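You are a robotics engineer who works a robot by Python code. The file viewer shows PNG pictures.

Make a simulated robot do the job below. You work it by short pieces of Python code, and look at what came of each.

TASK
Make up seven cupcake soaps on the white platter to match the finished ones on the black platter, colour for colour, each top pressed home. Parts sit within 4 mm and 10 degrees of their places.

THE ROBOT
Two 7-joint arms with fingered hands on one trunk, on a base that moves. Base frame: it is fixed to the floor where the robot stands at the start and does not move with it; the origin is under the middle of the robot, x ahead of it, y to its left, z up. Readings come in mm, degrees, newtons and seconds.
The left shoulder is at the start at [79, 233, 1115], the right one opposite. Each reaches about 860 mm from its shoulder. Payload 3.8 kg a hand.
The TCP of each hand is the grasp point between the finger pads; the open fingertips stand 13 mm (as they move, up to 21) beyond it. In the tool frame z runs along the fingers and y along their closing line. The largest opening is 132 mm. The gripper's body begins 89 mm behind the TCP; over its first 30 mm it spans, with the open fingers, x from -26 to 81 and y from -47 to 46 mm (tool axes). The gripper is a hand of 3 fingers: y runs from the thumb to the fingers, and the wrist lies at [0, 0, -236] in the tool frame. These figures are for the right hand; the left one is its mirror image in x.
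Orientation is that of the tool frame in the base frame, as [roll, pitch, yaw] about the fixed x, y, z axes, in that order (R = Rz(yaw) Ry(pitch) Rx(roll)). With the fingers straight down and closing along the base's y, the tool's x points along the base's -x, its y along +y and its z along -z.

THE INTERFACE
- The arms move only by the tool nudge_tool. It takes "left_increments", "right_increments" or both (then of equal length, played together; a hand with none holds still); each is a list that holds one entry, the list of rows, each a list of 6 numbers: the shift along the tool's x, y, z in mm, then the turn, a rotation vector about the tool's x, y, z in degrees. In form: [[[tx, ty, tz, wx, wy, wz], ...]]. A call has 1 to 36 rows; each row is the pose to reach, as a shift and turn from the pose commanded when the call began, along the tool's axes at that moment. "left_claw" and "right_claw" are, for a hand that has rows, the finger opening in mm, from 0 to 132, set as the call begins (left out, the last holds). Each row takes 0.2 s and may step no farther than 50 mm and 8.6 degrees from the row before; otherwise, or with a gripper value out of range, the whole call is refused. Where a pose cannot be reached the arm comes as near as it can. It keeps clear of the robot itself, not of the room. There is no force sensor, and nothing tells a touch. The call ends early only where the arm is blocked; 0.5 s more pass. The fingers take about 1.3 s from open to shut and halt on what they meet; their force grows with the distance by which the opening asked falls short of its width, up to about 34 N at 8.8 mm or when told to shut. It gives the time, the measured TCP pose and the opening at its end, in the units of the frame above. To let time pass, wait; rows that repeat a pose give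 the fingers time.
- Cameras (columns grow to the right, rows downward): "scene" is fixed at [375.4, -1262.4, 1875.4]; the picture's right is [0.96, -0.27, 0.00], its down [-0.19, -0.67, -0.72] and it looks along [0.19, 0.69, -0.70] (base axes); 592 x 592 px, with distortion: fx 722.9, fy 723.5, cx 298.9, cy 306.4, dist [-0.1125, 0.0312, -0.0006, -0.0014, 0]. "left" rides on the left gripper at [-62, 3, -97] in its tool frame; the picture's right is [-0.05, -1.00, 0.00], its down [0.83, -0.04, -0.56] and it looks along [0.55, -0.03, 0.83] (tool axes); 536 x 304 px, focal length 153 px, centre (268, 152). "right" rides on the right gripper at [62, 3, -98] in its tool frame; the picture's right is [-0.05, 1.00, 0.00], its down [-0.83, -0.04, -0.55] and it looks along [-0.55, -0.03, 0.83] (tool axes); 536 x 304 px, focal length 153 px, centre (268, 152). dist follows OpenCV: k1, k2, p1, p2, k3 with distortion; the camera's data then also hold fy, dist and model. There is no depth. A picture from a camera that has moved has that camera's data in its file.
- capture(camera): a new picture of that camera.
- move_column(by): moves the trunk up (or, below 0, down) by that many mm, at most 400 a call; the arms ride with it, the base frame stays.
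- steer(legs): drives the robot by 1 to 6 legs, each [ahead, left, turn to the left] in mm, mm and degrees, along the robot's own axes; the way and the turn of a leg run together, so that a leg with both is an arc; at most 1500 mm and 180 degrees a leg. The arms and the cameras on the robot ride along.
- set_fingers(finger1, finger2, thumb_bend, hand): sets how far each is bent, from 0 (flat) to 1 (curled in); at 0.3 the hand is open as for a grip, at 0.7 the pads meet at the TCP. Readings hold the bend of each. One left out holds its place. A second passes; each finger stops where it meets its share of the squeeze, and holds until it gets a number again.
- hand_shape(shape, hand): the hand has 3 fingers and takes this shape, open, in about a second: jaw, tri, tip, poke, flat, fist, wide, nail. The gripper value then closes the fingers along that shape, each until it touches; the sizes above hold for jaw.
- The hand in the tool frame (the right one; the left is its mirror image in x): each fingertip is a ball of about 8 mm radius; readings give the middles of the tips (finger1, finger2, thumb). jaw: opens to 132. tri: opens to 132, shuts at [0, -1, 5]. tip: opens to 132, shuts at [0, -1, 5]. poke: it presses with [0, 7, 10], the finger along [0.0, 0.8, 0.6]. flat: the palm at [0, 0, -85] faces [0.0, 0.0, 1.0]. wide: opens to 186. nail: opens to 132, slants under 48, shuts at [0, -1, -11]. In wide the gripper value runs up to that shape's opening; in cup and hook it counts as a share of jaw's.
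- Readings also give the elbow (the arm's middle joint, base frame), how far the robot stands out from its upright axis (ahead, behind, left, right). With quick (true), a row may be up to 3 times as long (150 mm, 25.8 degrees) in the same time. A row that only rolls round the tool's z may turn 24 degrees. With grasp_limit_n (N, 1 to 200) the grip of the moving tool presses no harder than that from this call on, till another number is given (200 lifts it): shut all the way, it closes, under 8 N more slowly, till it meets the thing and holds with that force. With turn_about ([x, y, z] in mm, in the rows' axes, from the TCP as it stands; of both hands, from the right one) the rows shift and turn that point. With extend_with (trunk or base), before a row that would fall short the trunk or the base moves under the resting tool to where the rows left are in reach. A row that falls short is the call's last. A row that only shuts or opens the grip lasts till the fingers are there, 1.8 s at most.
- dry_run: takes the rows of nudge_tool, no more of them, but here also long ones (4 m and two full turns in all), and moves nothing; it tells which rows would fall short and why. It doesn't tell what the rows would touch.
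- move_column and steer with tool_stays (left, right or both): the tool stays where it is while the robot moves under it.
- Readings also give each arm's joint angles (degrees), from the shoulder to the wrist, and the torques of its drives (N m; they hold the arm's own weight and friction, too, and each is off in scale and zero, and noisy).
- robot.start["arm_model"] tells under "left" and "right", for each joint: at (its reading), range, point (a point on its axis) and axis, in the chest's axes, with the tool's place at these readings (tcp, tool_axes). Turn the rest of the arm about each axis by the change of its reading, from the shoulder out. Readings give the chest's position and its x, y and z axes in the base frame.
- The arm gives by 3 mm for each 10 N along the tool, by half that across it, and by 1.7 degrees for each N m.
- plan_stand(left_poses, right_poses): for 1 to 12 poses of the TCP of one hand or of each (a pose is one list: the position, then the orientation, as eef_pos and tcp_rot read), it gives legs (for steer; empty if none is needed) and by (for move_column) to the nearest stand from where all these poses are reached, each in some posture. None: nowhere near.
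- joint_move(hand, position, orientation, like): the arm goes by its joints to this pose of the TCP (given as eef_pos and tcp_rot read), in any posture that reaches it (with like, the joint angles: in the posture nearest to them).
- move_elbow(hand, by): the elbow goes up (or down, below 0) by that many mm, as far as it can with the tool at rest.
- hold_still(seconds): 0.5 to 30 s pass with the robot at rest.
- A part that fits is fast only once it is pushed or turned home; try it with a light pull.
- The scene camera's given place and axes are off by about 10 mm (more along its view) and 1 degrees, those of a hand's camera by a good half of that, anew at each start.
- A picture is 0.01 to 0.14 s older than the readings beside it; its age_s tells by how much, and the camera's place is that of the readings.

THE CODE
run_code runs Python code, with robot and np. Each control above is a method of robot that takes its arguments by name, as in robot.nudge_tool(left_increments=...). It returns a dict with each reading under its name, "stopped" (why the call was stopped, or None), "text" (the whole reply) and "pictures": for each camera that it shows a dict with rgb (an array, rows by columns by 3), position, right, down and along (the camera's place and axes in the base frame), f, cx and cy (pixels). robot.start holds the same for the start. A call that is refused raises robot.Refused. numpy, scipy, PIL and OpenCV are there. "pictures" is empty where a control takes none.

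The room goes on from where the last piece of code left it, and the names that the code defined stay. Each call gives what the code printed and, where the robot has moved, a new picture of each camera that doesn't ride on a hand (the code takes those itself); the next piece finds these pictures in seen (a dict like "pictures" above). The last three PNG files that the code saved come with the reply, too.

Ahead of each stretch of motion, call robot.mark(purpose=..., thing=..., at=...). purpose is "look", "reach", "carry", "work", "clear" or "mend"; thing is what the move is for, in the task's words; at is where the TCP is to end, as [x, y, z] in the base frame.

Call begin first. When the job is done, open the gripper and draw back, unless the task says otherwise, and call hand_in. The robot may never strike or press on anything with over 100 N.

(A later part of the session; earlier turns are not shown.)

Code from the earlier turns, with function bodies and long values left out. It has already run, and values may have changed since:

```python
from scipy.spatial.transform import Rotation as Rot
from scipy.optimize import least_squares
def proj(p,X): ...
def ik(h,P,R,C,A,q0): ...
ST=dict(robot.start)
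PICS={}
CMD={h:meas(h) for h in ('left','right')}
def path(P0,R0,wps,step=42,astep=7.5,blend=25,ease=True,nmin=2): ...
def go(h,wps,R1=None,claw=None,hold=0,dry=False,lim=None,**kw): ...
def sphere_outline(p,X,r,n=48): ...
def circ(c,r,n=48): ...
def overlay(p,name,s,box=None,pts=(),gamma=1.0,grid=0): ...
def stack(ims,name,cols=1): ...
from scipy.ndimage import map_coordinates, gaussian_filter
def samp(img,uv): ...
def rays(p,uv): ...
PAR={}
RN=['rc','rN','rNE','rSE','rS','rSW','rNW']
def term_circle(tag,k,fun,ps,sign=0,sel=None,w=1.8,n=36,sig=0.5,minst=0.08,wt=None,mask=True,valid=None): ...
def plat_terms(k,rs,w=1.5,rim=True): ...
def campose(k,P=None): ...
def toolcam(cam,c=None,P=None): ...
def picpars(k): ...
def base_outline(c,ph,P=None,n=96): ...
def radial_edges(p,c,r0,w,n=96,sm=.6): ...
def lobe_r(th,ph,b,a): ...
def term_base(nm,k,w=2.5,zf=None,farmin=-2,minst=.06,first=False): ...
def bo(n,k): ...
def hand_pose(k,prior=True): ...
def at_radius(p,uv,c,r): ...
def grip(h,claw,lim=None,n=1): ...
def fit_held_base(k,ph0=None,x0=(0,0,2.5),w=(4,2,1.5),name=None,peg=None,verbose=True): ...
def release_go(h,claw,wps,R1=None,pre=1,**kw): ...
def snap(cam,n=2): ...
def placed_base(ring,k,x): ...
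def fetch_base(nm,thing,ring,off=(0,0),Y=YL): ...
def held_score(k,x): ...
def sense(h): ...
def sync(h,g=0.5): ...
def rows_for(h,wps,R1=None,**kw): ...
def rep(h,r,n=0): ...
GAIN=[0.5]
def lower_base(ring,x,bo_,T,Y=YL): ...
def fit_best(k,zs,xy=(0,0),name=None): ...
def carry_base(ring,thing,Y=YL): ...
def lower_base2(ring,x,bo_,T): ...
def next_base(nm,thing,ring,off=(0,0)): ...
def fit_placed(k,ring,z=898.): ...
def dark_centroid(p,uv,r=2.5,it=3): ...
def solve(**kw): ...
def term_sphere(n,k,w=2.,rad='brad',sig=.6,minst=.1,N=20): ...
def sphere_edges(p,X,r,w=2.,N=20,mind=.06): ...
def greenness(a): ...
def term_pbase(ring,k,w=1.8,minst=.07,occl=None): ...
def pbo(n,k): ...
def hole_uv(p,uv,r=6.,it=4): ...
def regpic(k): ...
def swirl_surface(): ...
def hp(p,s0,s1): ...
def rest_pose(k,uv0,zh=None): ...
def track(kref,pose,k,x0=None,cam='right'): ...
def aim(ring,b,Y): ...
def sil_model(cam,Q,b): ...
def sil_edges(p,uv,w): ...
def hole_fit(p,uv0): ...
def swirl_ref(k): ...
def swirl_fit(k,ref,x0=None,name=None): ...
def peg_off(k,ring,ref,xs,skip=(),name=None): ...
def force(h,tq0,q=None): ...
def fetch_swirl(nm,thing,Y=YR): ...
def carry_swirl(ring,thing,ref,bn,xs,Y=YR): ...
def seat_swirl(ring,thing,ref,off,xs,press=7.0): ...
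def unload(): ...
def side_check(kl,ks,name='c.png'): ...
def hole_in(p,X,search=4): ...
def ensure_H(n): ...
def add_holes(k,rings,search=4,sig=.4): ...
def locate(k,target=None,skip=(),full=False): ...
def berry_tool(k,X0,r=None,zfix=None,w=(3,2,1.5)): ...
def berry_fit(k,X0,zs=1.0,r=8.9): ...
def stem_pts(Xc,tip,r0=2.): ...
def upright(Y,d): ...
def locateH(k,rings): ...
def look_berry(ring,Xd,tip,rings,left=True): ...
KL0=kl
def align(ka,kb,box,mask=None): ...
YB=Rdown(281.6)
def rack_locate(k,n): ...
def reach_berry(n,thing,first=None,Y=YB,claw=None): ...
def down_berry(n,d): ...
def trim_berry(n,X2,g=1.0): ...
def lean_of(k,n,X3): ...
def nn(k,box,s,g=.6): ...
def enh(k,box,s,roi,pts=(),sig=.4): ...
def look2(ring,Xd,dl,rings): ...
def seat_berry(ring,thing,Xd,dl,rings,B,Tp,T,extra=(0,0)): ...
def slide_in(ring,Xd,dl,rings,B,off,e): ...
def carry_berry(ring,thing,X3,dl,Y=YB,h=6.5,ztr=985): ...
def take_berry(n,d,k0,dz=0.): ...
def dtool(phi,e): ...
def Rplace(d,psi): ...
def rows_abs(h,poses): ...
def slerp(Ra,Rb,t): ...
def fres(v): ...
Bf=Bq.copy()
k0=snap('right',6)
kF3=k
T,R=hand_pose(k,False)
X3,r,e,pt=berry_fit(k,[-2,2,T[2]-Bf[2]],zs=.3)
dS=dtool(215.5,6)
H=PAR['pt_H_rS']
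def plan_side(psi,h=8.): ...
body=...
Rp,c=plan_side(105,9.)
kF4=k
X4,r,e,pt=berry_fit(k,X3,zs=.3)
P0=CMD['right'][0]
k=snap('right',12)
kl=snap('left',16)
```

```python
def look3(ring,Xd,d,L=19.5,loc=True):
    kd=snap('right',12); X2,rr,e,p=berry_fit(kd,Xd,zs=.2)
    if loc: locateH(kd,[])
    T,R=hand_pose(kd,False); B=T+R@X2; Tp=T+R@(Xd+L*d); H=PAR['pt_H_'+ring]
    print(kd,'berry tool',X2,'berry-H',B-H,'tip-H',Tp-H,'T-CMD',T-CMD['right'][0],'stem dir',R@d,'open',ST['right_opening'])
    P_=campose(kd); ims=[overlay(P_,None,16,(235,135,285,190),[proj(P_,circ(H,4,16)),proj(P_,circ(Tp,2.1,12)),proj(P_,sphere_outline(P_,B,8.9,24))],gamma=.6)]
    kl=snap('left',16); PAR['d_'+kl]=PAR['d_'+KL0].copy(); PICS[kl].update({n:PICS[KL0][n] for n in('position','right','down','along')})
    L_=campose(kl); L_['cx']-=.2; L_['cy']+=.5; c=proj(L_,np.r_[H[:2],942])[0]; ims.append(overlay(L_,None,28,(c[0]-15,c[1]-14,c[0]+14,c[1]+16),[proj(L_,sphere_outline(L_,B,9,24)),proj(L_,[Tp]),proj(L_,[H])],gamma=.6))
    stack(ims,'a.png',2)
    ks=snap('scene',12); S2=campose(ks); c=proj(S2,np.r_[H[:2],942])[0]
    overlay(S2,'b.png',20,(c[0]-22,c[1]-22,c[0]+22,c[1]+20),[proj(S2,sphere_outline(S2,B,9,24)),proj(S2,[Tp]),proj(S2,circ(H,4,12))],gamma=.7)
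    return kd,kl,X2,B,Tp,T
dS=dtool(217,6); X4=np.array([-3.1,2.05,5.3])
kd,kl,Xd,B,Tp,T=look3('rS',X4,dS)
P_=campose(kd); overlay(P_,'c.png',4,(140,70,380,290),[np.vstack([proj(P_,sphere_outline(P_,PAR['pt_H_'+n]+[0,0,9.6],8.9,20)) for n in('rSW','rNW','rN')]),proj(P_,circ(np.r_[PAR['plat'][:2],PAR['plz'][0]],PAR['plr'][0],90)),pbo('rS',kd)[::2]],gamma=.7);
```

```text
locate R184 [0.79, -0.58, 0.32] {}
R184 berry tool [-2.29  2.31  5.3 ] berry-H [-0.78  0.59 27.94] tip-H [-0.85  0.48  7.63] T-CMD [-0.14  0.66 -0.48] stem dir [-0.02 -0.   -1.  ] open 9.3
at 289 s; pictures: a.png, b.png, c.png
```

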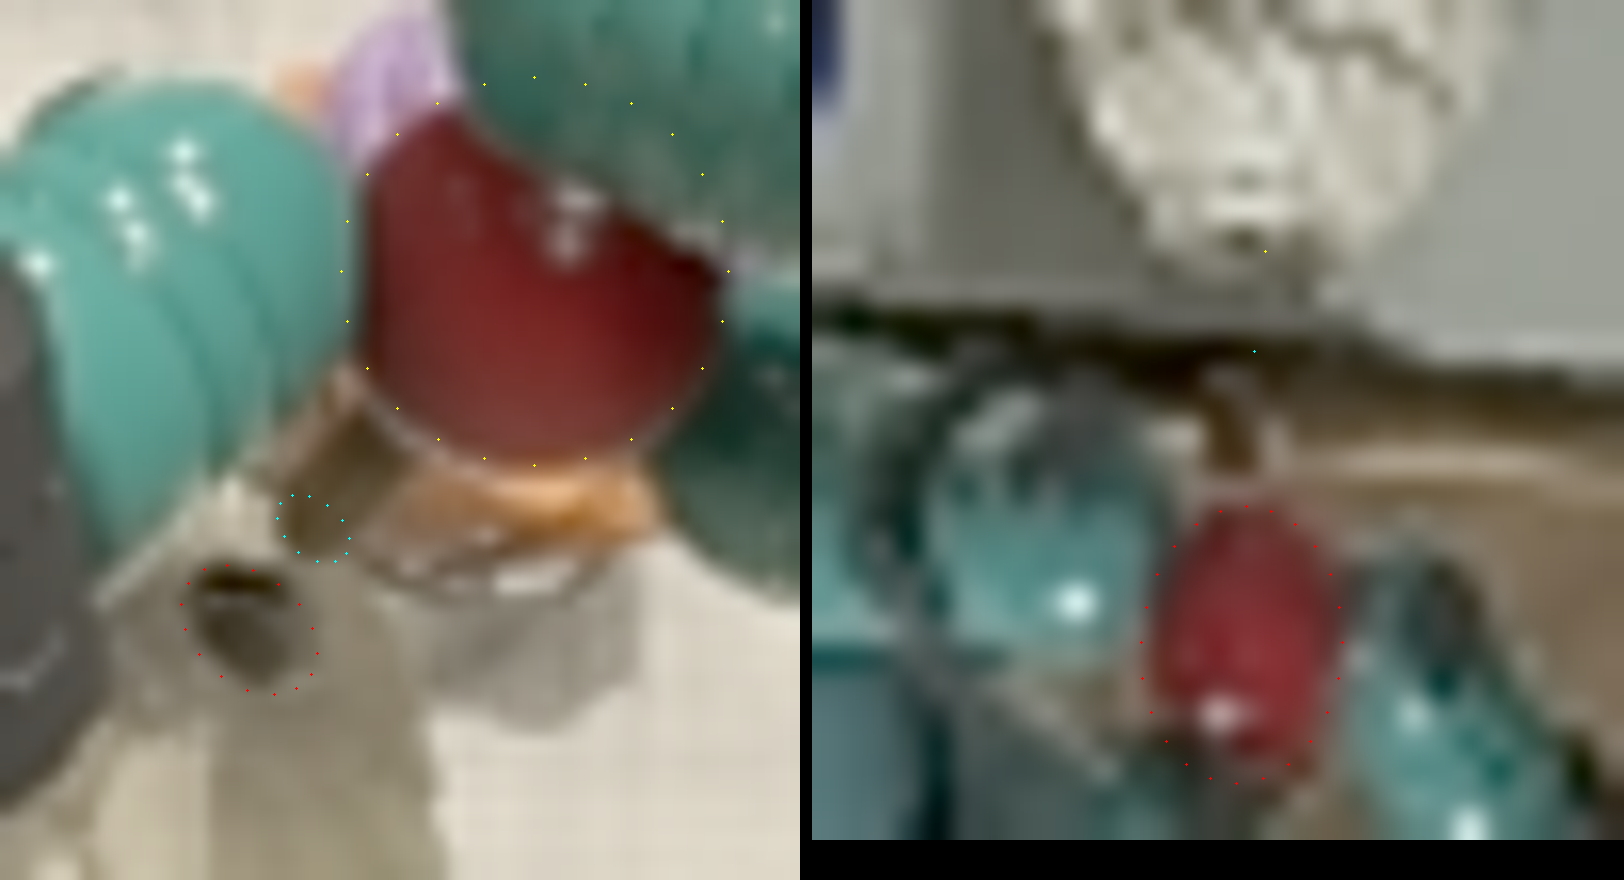

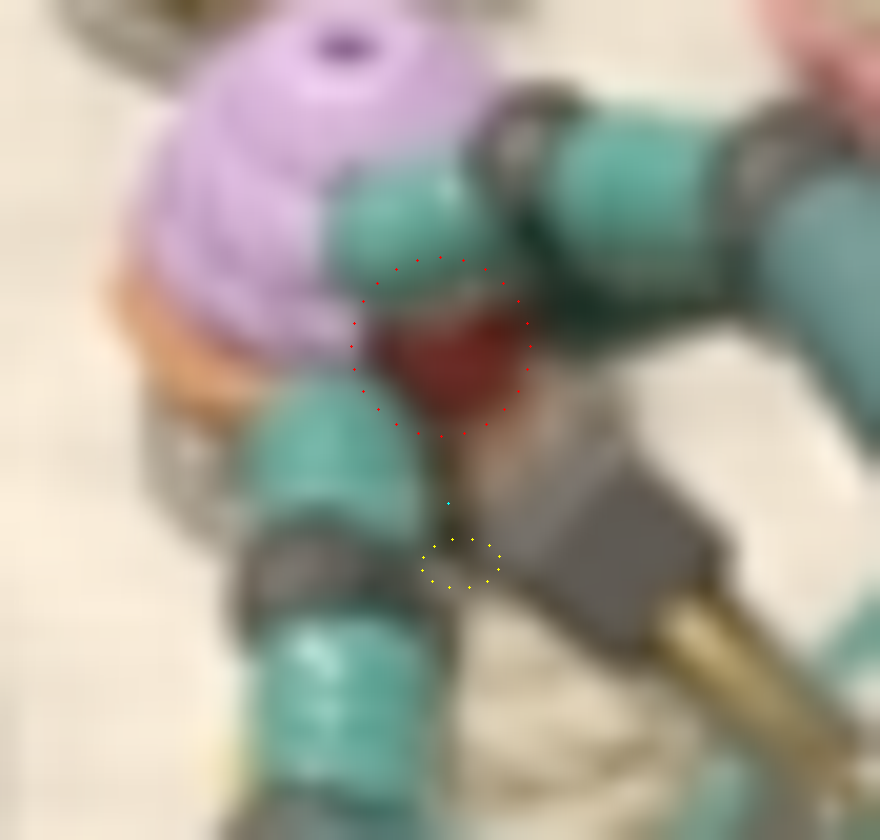

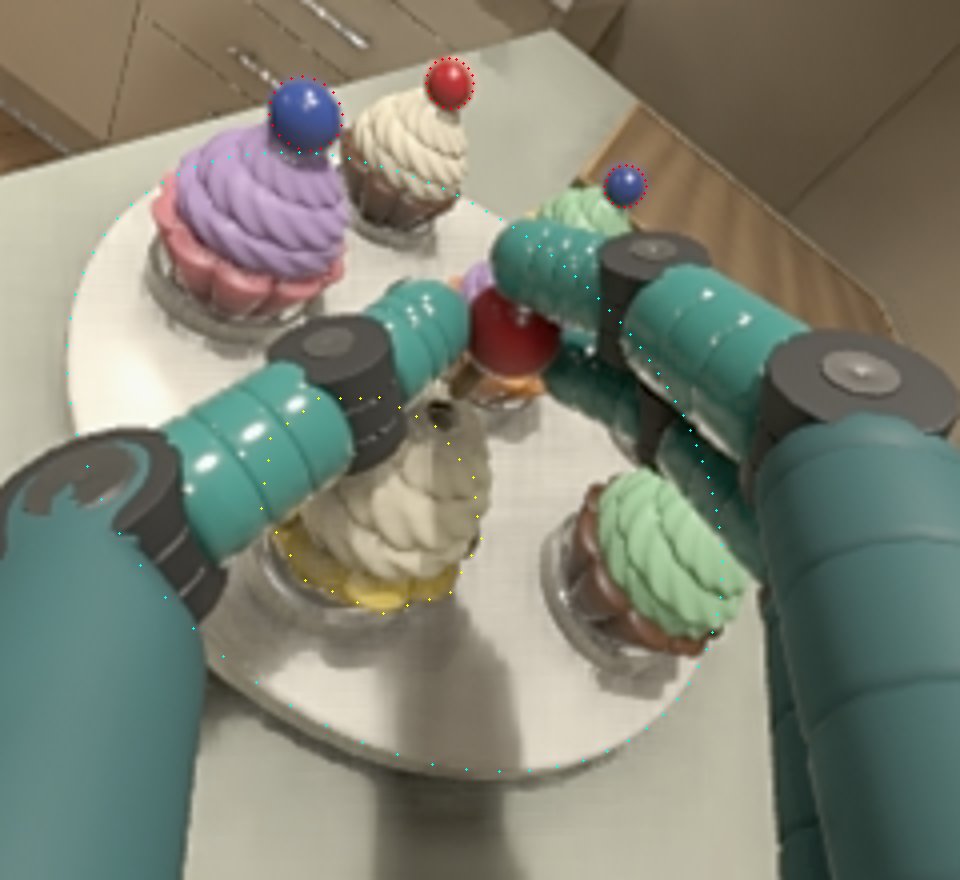

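```python
robot.mark(purpose='work',thing='red berry into the cream top',at=list(T+[.6,-.3,-15])); GAIN[0]=0
go('right',[CMD['right'][0]+[.5,-.1,-6.5]],nmin=2,ease=False)
kd,kl,Xd,B,Tp,T=look3('rS',X4,dS)
```

```text
t=290.1 n=2 stop=None P=[ 585.58 -128.25  951.32] err=[ 0.86  0.02 -1.17] rerr=[0.04, -0.01, -0.05] open=9.3 q=[66.8, 73.8, -54.7, 98.8, -9.6, 49.6, 134.1] trunk=79.0
locate R187 [0.6, -0.98, 0.52] {}
R187 berry tool [-2.22  2.36  5.3 ] berry-H [ 0.67  0.98 21.56] tip-H [0.59 0.88 1.18] T-CMD [ 0.81  1.14 -0.43] stem dir [-0.02 -0.   -1.  ] open 9.3
at 290 s; pictures: scene, a.png, b.png
```

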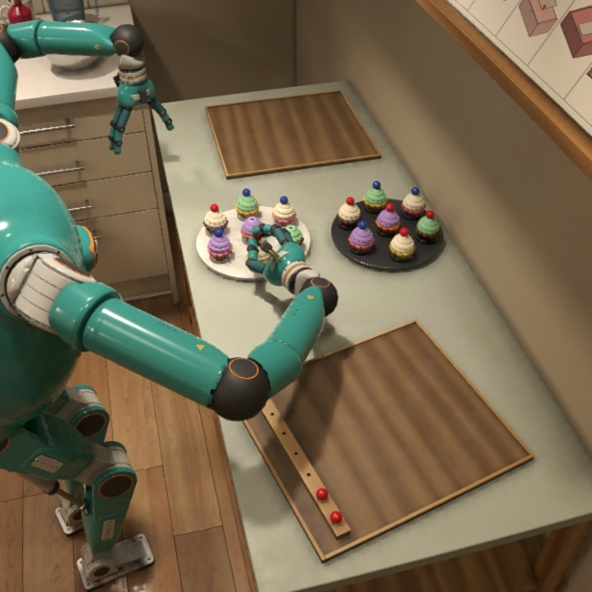

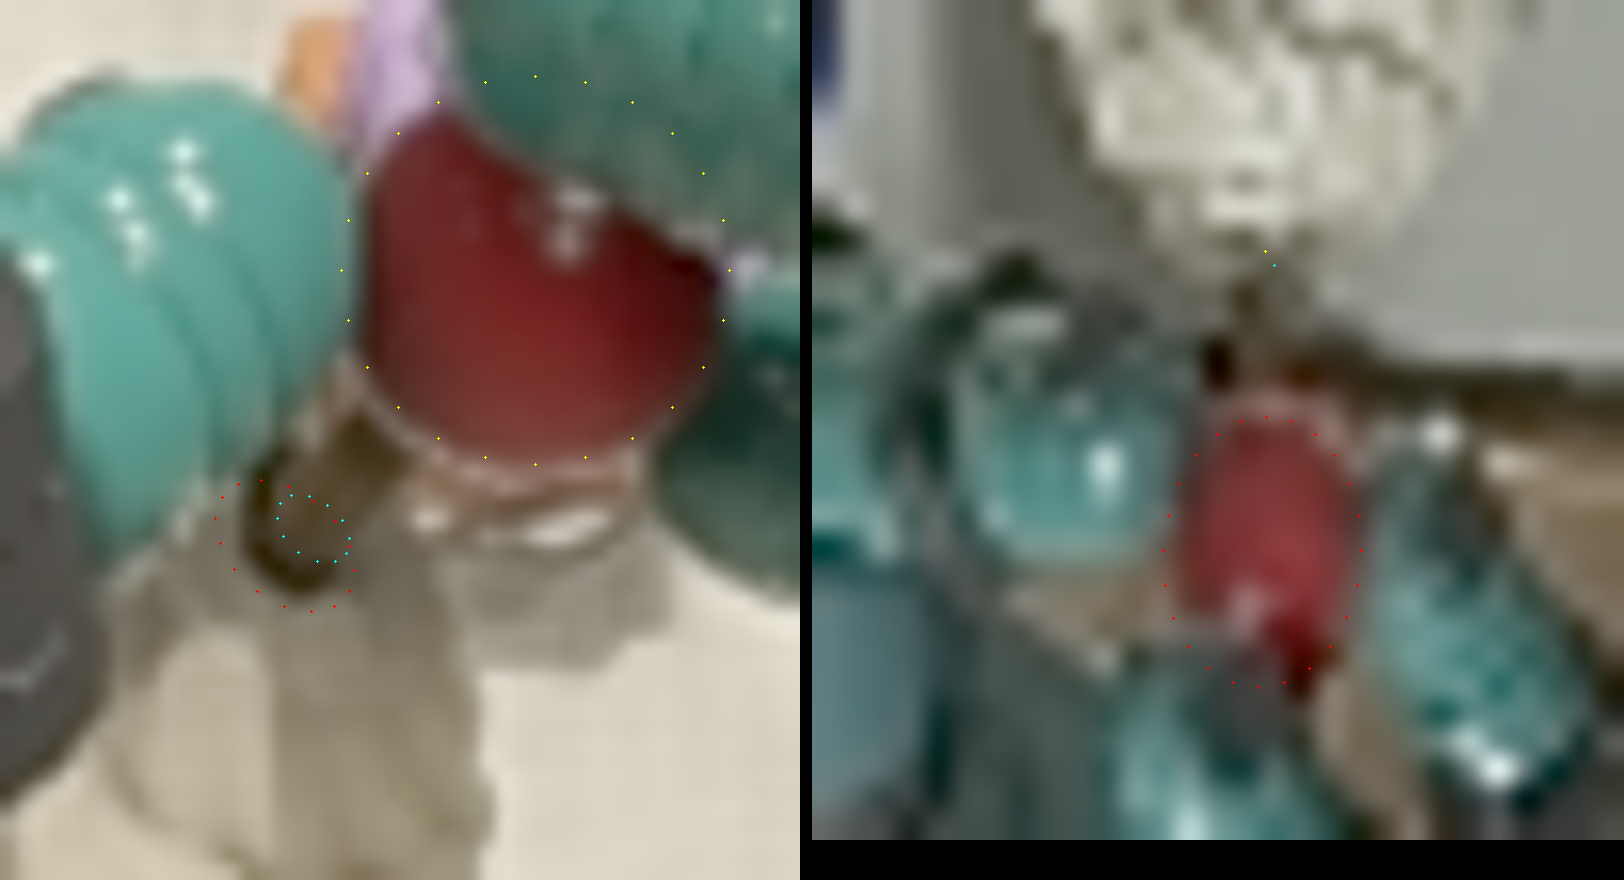

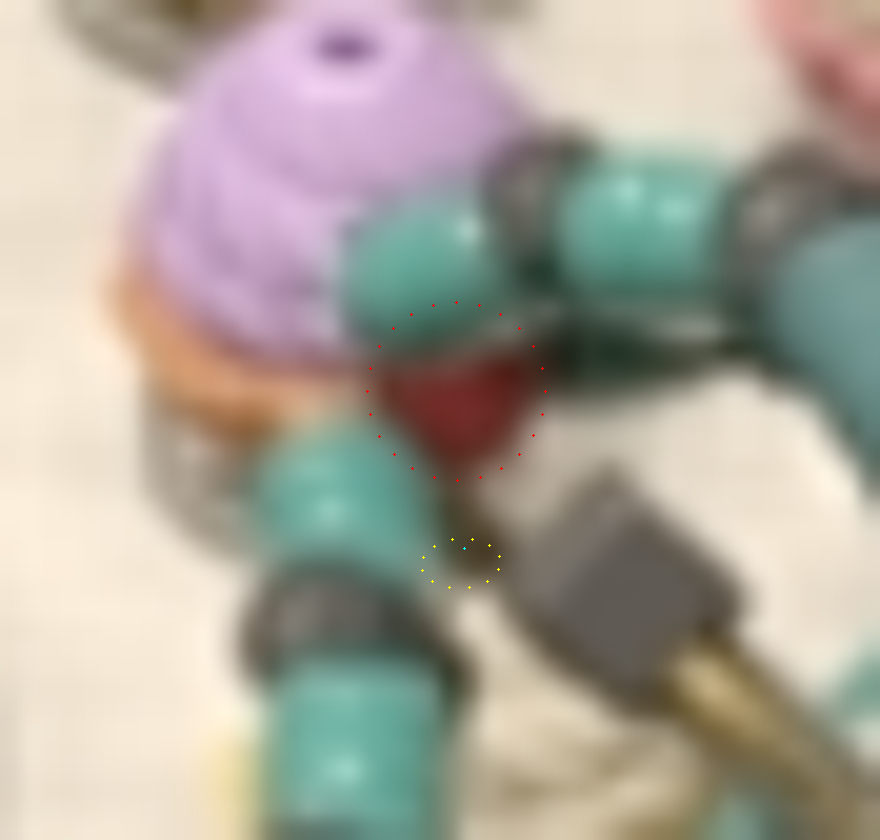

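```python
tq=np.array(ST['right_joint torques']); P0=CMD['right'][0]
go('right',[P0+[-.4,-.2,-2],P0+[-.4,-.2,-8.3]],nmin=4,ease=False,blend=1); print('F',force('right',tq))
kd,kl,Xd,B,Tp,T=look3('rS',X4,dS)
```

```text
t=291.4 n=4 stop=None P=[ 582.79 -126.98  945.16] err=[-1.53  1.48  0.97] rerr=[0.08, 0.06, 0.12] open=8.5 q=[66.1, 73.3, -54.8, 98.6, -9.6, 49.6, 133.3] trunk=79.0
F [0.31 2.82 2.47]
locate R190 [0.74, 0.17, 0.03] {}
R190 berry tool [-1.77  3.36  5.3 ] berry-H [-0.71  1.46 15.83] tip-H [-1.3   1.12 -5.5 ] T-CMD [-0.67  1.58  1.19] stem dir [-0.02 -0.   -1.  ] open 8.5
at 291 s; pictures: scene, a.png, b.png
```

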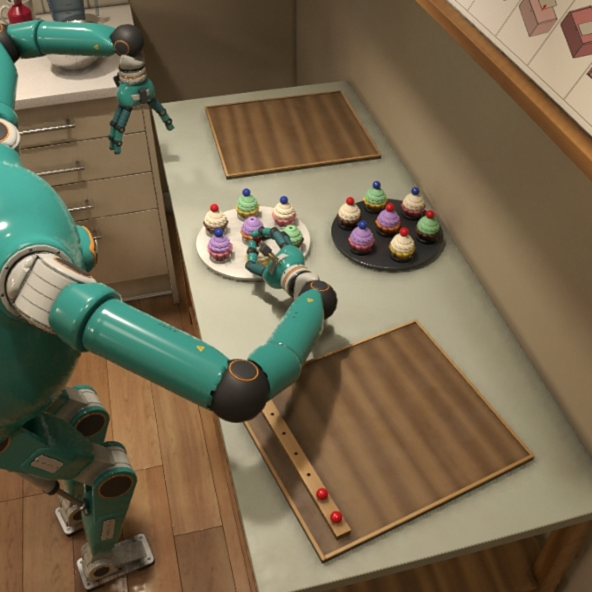

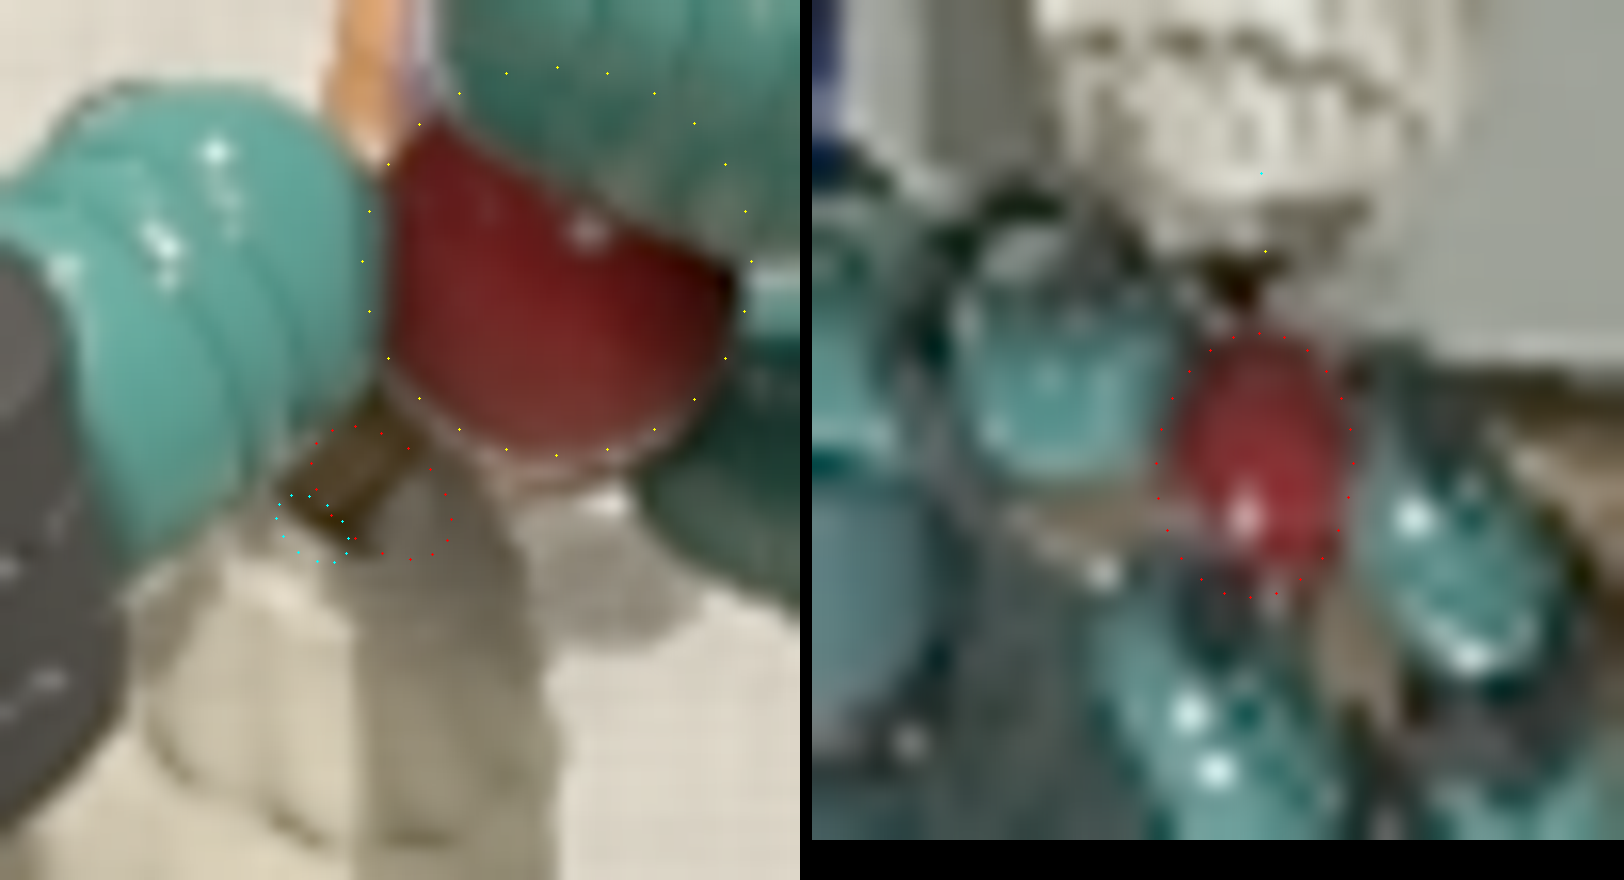

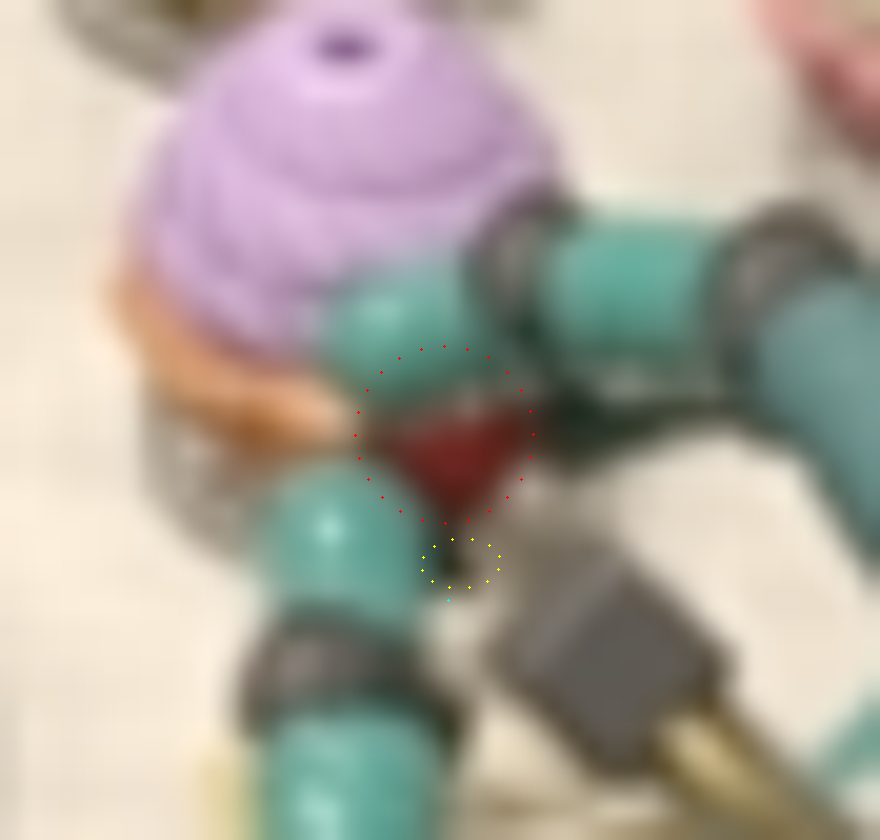

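```python
robot.mark(purpose='clear',thing='red berry in the cream top',at=list(T+[8,-30,15])); GAIN[0]=0
go('right',[CMD['right'][0]+[0,0,1.0]],nmin=1,hold=2,claw=28); print(ST['right_fingertips'])
kd=snap('right',12); locateH(kd,[]); P_=campose(kd); Bh=H+[0,0,9.6]
kl=snap('left',16); PAR['d_'+kl]=PAR['d_'+KL0].copy(); PICS[kl].update({n:PICS[KL0][n] for n in('position','right','down','along')})
L_=campose(kl); L_['cx']-=.9; L_['cy']+=.3; c=proj(L_,np.r_[H[:2],925])[0]
stack([overlay(P_,None,8,(200,120,310,240),[proj(P_,sphere_outline(P_,Bh,8.9,24)),pbo('rS',kd)[::2]],gamma=.6),overlay(L_,None,18,(c[0]-24,c[1]-26,c[0]+24,c[1]+26),[proj(L_,sphere_outline(L_,Bh,9,24))],gamma=.6)],'a.png',2)
```

```text
t=292.5 n=3 stop=None P=[ 584.16 -128.27  944.58] err=[-0.16  0.2  -0.6 ] rerr=[-0.13, -0.01, -0.05] open=35.0 q=[66.2, 73.4, -54.8, 98.6, -9.7, 49.6, 133.4] trunk=79.0
[[11.8, 21.2, 5.5], [-12.0, 23.6, 5.3], [0.3, -28.6, 3.2]]
locate R193 [0.87, -0.8, 0.77] {}
at 293 s; pictures: scene, a.png
```

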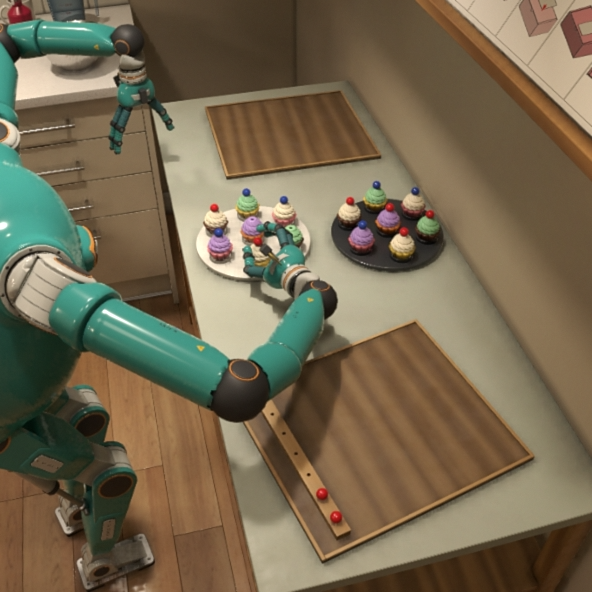

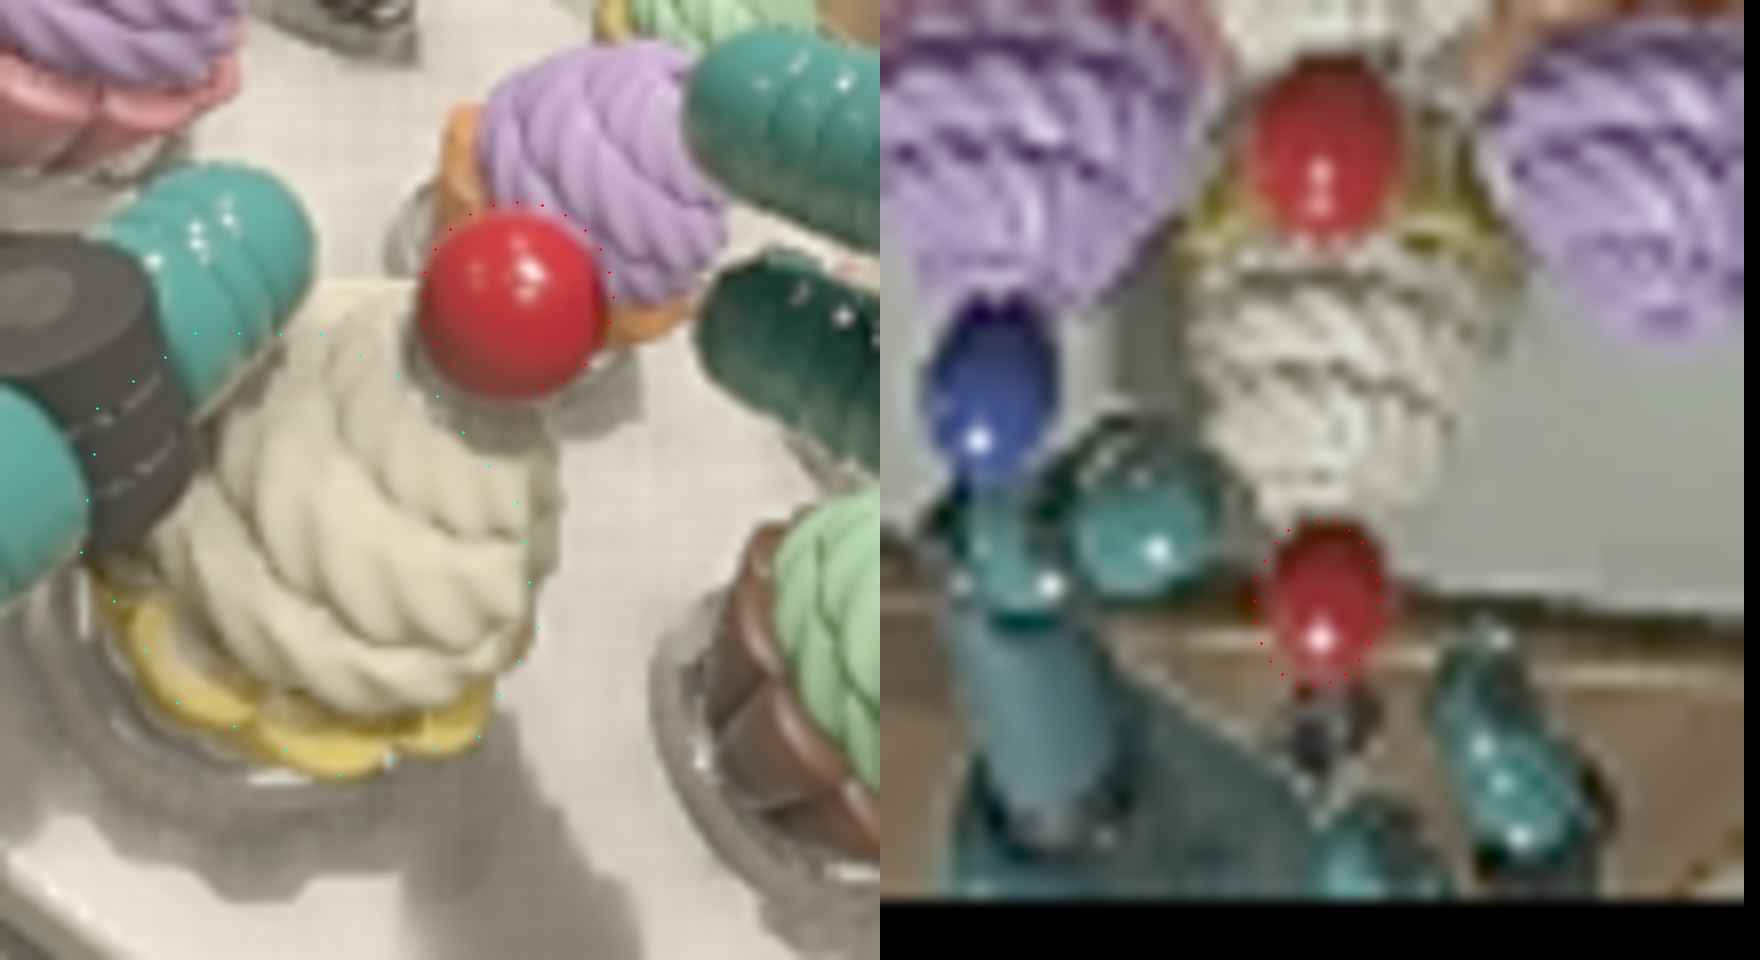

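```python
P0,R0=CMD['right']; GB=np.array([0,3.3,5.3]); b=PAR['pt_b5']; c=b-YB@GB
print(np.degrees(Rot.from_matrix(R0.T@YB).magnitude()))
back=P0-R0[:,2]*48+[0,0,8]
wps=[back,[600,-260,990],np.r_[c[:2]+[4,60],975],np.r_[c[:2],921]]
rows,end=rows_for('right',wps,YB,blend=30,turn=(.08,.86)); q=np.array(ST['right_joint angles']); Cc=np.array(ST['chest position']); Ac=np.array(ST['chest axes']).T
for rw in rows:
    P=P0+R0@np.array(rw[:3]); Rr=R0@Rot.from_rotvec(rw[3:],degrees=True).as_matrix(); W=P+body@Rr.T
    q,err=ik('right',P,Rr,Cc,Ac,q); print(P.round(0),Rr[:,2],round(W[:,2].min()),q.round(0),round(err,1))
go('right',wps,YB,blend=30,turn=(.08,.86),dry=True)
```

```text
151.041717957521
[ 587. -138.  948.] [-0.26  0.96 -0.1 ] 904 [ 66.  75. -54.  98.  -9.  51. 133.] 0.0
[ 591. -155.  953.] [-0.26  0.96 -0.1 ] 909 [ 65.  77. -53.  98.  -8.  54. 133.] 0.0
[ 595. -176.  959.] [-0.27  0.96 -0.11] 915 [ 64.  79. -53.  96.  -7.  58. 132.] 0.0
[ 598. -197.  967.] [-0.35  0.93 -0.14] 922 [ 67.  79. -52.  91. -10.  66. 130.] 0.0
[ 598. -218.  974.] [-0.42  0.89 -0.18] 931 [ 69.  79. -52.  87. -13.  75. 127.] 0.0
[ 599. -239.  982.] [-0.48  0.85 -0.23] 940 [ 71.  79. -52.  83. -16.  83. 124.] 0.0
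[ 599. -261.  987.] [-0.53  0.8  -0.28] 947 [ 74.  79. -52.  79. -19.  90. 120.] 0.0
[ 598. -283.  989.] [-0.58  0.74 -0.34] 951 [ 75.  79. -51.  76. -22.  97. 115.] 0.0
[ 596. -306.  988.] [-0.61  0.68 -0.39] 952 [ 77.  79. -51.  74. -26. 102. 110.] 0.0
[ 593. -328.  987.] [-0.64  0.62 -0.45] 954 [ 78.  80. -51.  72. -30. 107. 104.] 0.0
[ 591. -350.  986.] [-0.65  0.56 -0.52] 955 [ 79.  81. -50.  71. -34. 111.  98.] 0.0
[ 589. -373.  985.] [-0.65  0.5  -0.58] 956 [ 87.  84. -62.  72. -34. 112.  88.] 0.0
[ 587. -395.  985.] [-0.64  0.43 -0.64] 956 [ 94.  87. -73.  73. -36. 112.  78.] 0.0
[ 585. -417.  984.] [-0.62  0.37 -0.7 ] 956 [ 99.  90. -78.  74. -39. 112.  70.] 0.0
[ 582. -440.  983.] [-0.58  0.31 -0.75] 957 [100.  92. -79.  77. -44. 112.  63.] 0.0
[ 580. -462.  982.] [-0.54  0.25 -0.8 ] 957 [101.  95. -78.  79. -49. 112.  56.] 0.0
[ 578. -484.  981.] [-0.49  0.19 -0.85] 958 [101.  98. -78.  82. -53. 110.  49.] 0.0
[ 576. -507.  980.] [-0.43  0.15 -0.89] 958 [100. 102. -77.  86. -57. 109.  42.] 0.0
[ 574. -529.  979.] [-0.36  0.1  -0.93] 958 [100. 106. -77.  89. -61. 106.  35.] 0.0
[ 571. -551.  978.] [-0.28  0.07 -0.96] 959 [100. 110. -77.  92. -64. 103.  28.] 0.0
[ 569. -574.  977.] [-0.2   0.04 -0.98] 959 [100. 115. -77.  95. -67.  99.  20.] 0.0
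[ 567. -596.  976.] [-0.11  0.02 -0.99] 960 [100. 119. -79.  98. -69.  94.  12.] 0.0
[ 565. -618.  973.] [-0.03  0.   -1.  ] 960 [100. 124. -81. 100. -71.  88.   4.] 0.0
[ 563. -639.  964.] [-0. -0. -1.] 951 [ 99. 126. -83.  99. -71.  85.  -1.] 0.0
[ 562. -656.  950.] [-0. -0. -1.] 937 [ 99. 126. -86.  97. -71.  82.  -4.] 0.0
[ 561. -673.  935.] [-0. -0. -1.] 922 [ 98. 126. -89.  95. -70.  80.  -7.] 0.0
[ 560. -684.  926.] [-0. -0. -1.] 913 [ 97. 126. -91.  93. -70.  78.  -9.] 0.0
[ 560. -689.  921.] [-0. -0. -1.] 908 [ 97. 126. -92.  93. -70.  77. -10.] 0.0
28 every row is in reach
right fingertips at the last pose, as now bent (base frame): [[541.0, -704.0, 918.0], [536.0, -681.0, 918.0], [587.0, -682.0, 918.0]]
at 293 s; pictures: scene
```

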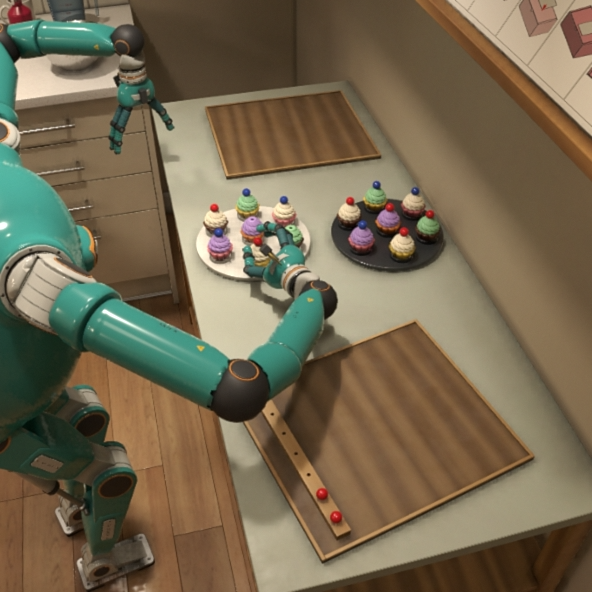

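```python
z0=R0[:,2]; ax=np.cross(z0,[0,0,-1]); ang=np.arctan2(np.linalg.norm(ax),-z0[2]); ax/=np.linalg.norm(ax)
Rv=Rot.from_rotvec(ax*ang).as_matrix()@R0; th=Rot.from_matrix(Rv.T@YB).as_rotvec()[2]; print(np.degrees([ang,th]))
N=27; dense,s=path(P0,R0,wps,blend=30); w=np.ones(N); w[[0,1,-2,-1]]=[.45,.8,.65,.3]; f=np.cumsum(w)/w.sum()
g1=np.clip((f-.08)/.72,0,1); g2=np.clip((f-.09)/.82,0,1)
poses=[(np.array([np.interp(fi*s[-1],s,dense[:,j]) for j in range(3)]),Rot.from_rotvec(ax*ang*a).as_matrix()@R0@Rot.from_rotvec([0,0,th*b_]).as_matrix()) for fi,a,b_ in zip(f,g1,g2)]
steps=[np.degrees(Rot.from_matrix(a[1].T@b_[1]).magnitude()) for a,b_ in zip([(P0,R0)]+poses,poses)]; print(np.round(steps,1))
q=np.array(ST['right_joint angles']); qs=[]
for P,Rr in poses: q,err=ik('right',P,Rr,Cc,Ac,q); qs.append(q)
print(np.min(qs,0),np.max(qs,0),[round((P+body@Rr.T)[:,2].min()) for P,Rr in poses])
rows=rows_abs('right',poses); dr=robot.dry_run(right_increments=[rows])['text']; print(dr)
if max(steps)<8.55 and 'every row is in reach' in dr:
    robot.mark(purpose='reach',thing='red berry for the orange and purple cupcake',at=list(c)); GAIN[0]=.4
    r=robot.nudge_tool(right_increments=[rows],right_claw=32); ST.update(r); CMD['right']=(poses[-1][0],YB); rep('right',r,len(rows))
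    k=snap('right',3); rack_locate(k,5); T,R=hand_pose(k,False); d=b-R@GB-T; print('to grasp',d,'tilt',Rot.from_matrix(YB.T@R).as_rotvec(degrees=True))
    kl=snap('left',8); overlay(PICS[kl],'b.png',8,(200,190,370,304),gamma=.65)
```

```text
[  83.99 -140.68]
[0.  0.  1.1 8.1 8.2 8.2 8.2 8.2 8.2 8.2 8.2 8.2 8.2 8.2 8.2 8.2 8.2 8.2 8.2 8.2 8.  6.8 6.8 4.6 0.  0.  0. ]
[ 64.4   74.79 -70.64  92.23 -61.1   51.02 -14.51] [ 66.81 128.78 -46.38 103.44  -7.27  80.49 133.12] [904, 909, 917, 926, 937, 946, 953, 957, 959, 960, 961, 959, 958, 957, 957, 957, 958, 959, 961, 962, 964, 961, 953, 938, 923, 913, 908]
every row is in reach
right fingertips at the last pose, as now bent (base frame): [[541.0, -704.0, 918.0], [536.0, -681.0, 918.0], [587.0, -682.0, 918.0]]
t=298.4 n=27 stop=None P=[ 560.52 -688.02  922.49] err=[0.64 0.62 1.49] rerr=[0.07, 0.09, 0.31] open=31.6 q=[65.0, 126.9, -69.7, 91.8, -58.2, 69.2, -15.1] trunk=79.0
locate R195 [0.43, 0.52, -0.14, 0.02, -0.02, -0.01]
to grasp [ -0.11  -0.93 -26.44] tilt [-0.09 -0.14 -0.31]
at 298 s; pictures: scene, b.png
```

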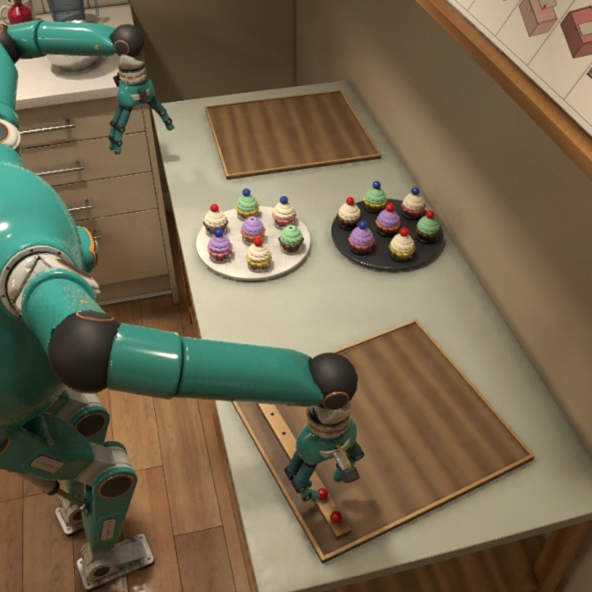

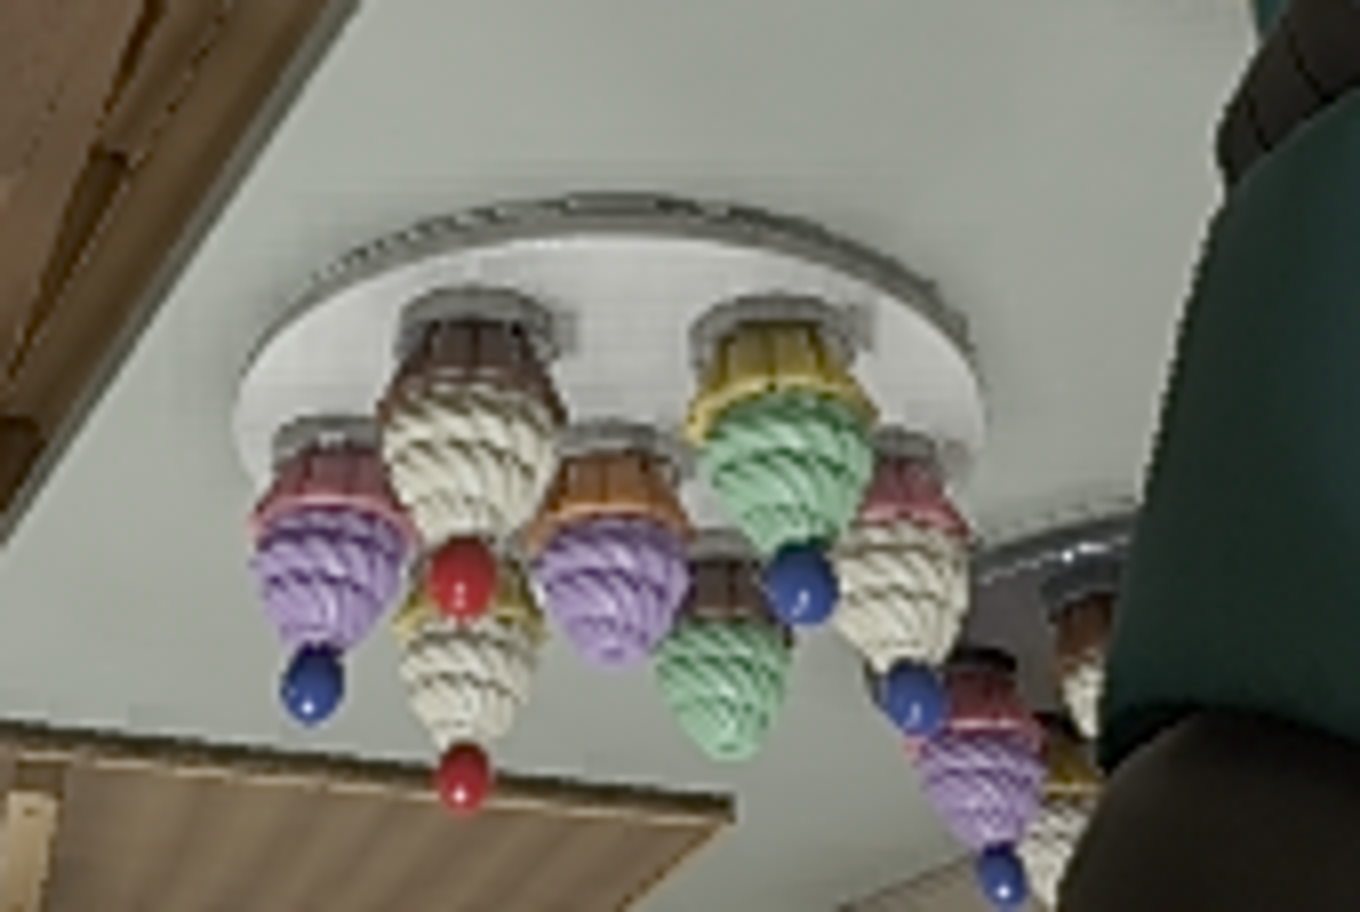

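```python
GB=np.array([0,3.6,5.2]); d=b-R@GB-T
def take_berry(n,d,k0,dz=0.):
    e=hand_pose(k0,False)[0]-CMD['right'][0]; print('e',e)
    k,X2=down_berry(n,d+np.r_[.4*e[:2],dz+.3*e[2]])
    if abs(X2[0])>1.2 or abs(X2[1]-GB[1])>1.5 or not 4.2<X2[2]<5.8: k,X2=trim_berry(n,X2,.9)
    assert abs(X2[0])<1.3 and abs(X2[1]-GB[1])<1.7 and 4.0<X2[2]<5.9
    grip('right',0,7)
    k=snap('right',3); X3,r,e,p=berry_fit(k,X2,zs=.3); print('gripped',X3,r)
    overlay(p,'a.png',14,(240,115,300,180),[proj(p,sphere_outline(p,X3,8.9,24)),proj(p,PICS[k]['tips'])],gamma=.6)
    dl=lean_of(k,n,X3); dl=np.r_[dl[:2]*.5,1.]; dl/=np.linalg.norm(dl); print('lean',dl); return k,X3,dl
k,X3,dl=take_berry(5,d,k,dz=0)
```

```text
e [-0.14  0.69  1.33]
t=299.4 n=3 stop=None P=[ 560.09 -688.71  896.42] err=[-0.18  0.27  0.97] rerr=[-0.03, 0.08, 0.04] open=31.6 q=[63.7, 125.3, -71.8, 92.5, -58.6, 65.2, -14.8] trunk=79.0
locate R197 [-0.44, 0.78, -0.11, 0.03, 0.02, 0.0]
berry in tool [0.49 3.97 5.8 ] [0.51 3.97 5.79] 8.92 T [ 560.45 -688.01  896.98]
t=301.1 n=0 stop=None P=[ 560.1  -688.58  896.51] err=[-0.17  0.4   1.05] rerr=[-0.09, -0.02, -0.05] open=10.4 q=[63.7, 125.3, -71.7, 92.5, -58.6, 65.1, -14.8] trunk=79.0
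[[12.6, 13.7, 4.8], [-11.4, 13.7, 5.4], [1.0, -12.8, 4.4]] [0.66, 0.66, 0.67]
gripped [0.   3.98 5.79] 8.81855787081829
locate R198 [-0.44, 0.51, 0.25, 0.02, 0.01, 0.01]
berry shifted (tool axes) [-0.56 -0.02  0.37]
lean [0.02 0.   1.  ]
at 301 s; pictures: scene, a.png
```

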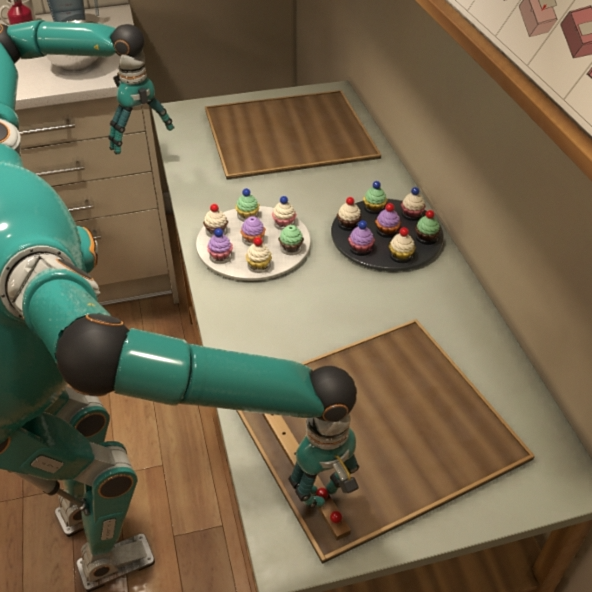

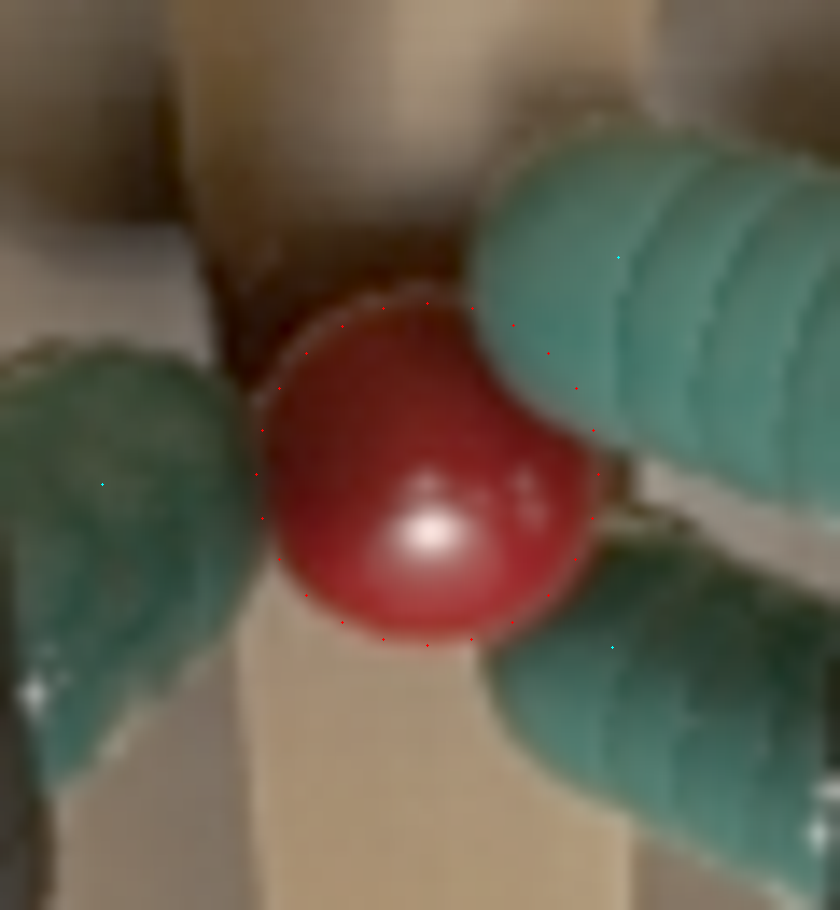

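```python
k=snap('right',12); kG=k
def tipfit(k):
    p=dict(toolcam('right')); a=PICS[k]['rgb']; g=gaussian_filter(a,(.4,.4,0)); l=np.log(g+4); f=(l[...,1]-l[...,0])[...,None].repeat(3,2); out=[]
    for j,t0 in enumerate(PICS[k]['tips']):
        X=np.array([[12,t0[1],4.9],[-12,t0[1],4.9],[0,t0[1],3.6]][j],float); sg=1 if j==2 else -1
        for wi in (3.5,2):
            uv=proj(p,sphere_outline(p,X,8.,72)); c=proj(p,X)[0]; nr=uv-c; nr/=np.linalg.norm(nr,axis=1)[:,None]; t=np.arange(-wi-1.5,wi+1.51,.1); e=[]
            for q,m in zip(uv,nr):
                ang=np.degrees(np.arctan2(m[1],m[0]*sg))
                if not ((-70<ang<-5) if j==0 else (5<ang<75) if j==1 else (-70<ang<-25 or 25<ang<45)): continue
                s=samp(f,q+np.outer(t,m))[:,0]; gr=s[:-10]-s[10:]; tt=t[5:-5]; gr[np.abs(tt)>wi]=0; i=np.argmax(gr); ww=np.maximum(gr-.6*gr[i],0)*(np.abs(tt-tt[i])<1.2); e.append(q+m*(ww@tt)/ww.sum())
            v=rays(p,np.array(e)); X[1]=least_squares(lambda y:(np.linalg.norm(np.cross(v,np.array([X[0],y[0],X[2]])-p['position']),axis=1)-8.)/.3,[X[1]],loss='cauchy').x[0]
        out.append(X[1])
    return np.array(out)
for kk,lab in (('R119','b1 grip ok'),('R125','b1 carried'),('R137','b2 grip ok'),('R138','b2 carried'),('R147','b3 SLIP'),('R153','b3 grip ok'),('R154','b3 lifted'),('R162','b4 FELL'),('R163','b4 lifted'),('R198','now'),(kG,'now')):
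    y=tipfit(kk); print(kk,lab,y,'gap',round((y[0]+y[1])/2-y[2],2),PICS[kk]['open'])
```

```text
R119 b1 grip ok [ 15.66  16.62 -12.25] gap 28.39 11.1
R125 b1 carried [ 15.49  14.41 -12.83] gap 27.78 10.5
R137 b2 grip ok [ 14.27  15.55 -12.47] gap 27.38 8.8
R138 b2 carried [ 14.09  15.74 -11.89] gap 26.8 8.7
R147 b3 SLIP [ 14.41  11.81 -15.55] gap 28.66 10.4
R153 b3 grip ok [ 15.98  16.27 -11.9 ] gap 28.03 12.9
R154 b3 lifted [ 14.69  13.9  -13.75] gap 28.05 11.9
R162 b4 FELL [ 13.73  13.43 -14.2 ] gap 27.78 8.9
R163 b4 lifted [ 13.72  13.28 -14.42] gap 27.91 8.9
R198 now [ 16.07  15.8  -12.31] gap 28.25 10.4
R199 now [ 16.13  15.76 -12.33] gap 28.27 10.4
at 301 s; pictures: none, as the robot has not moved
```

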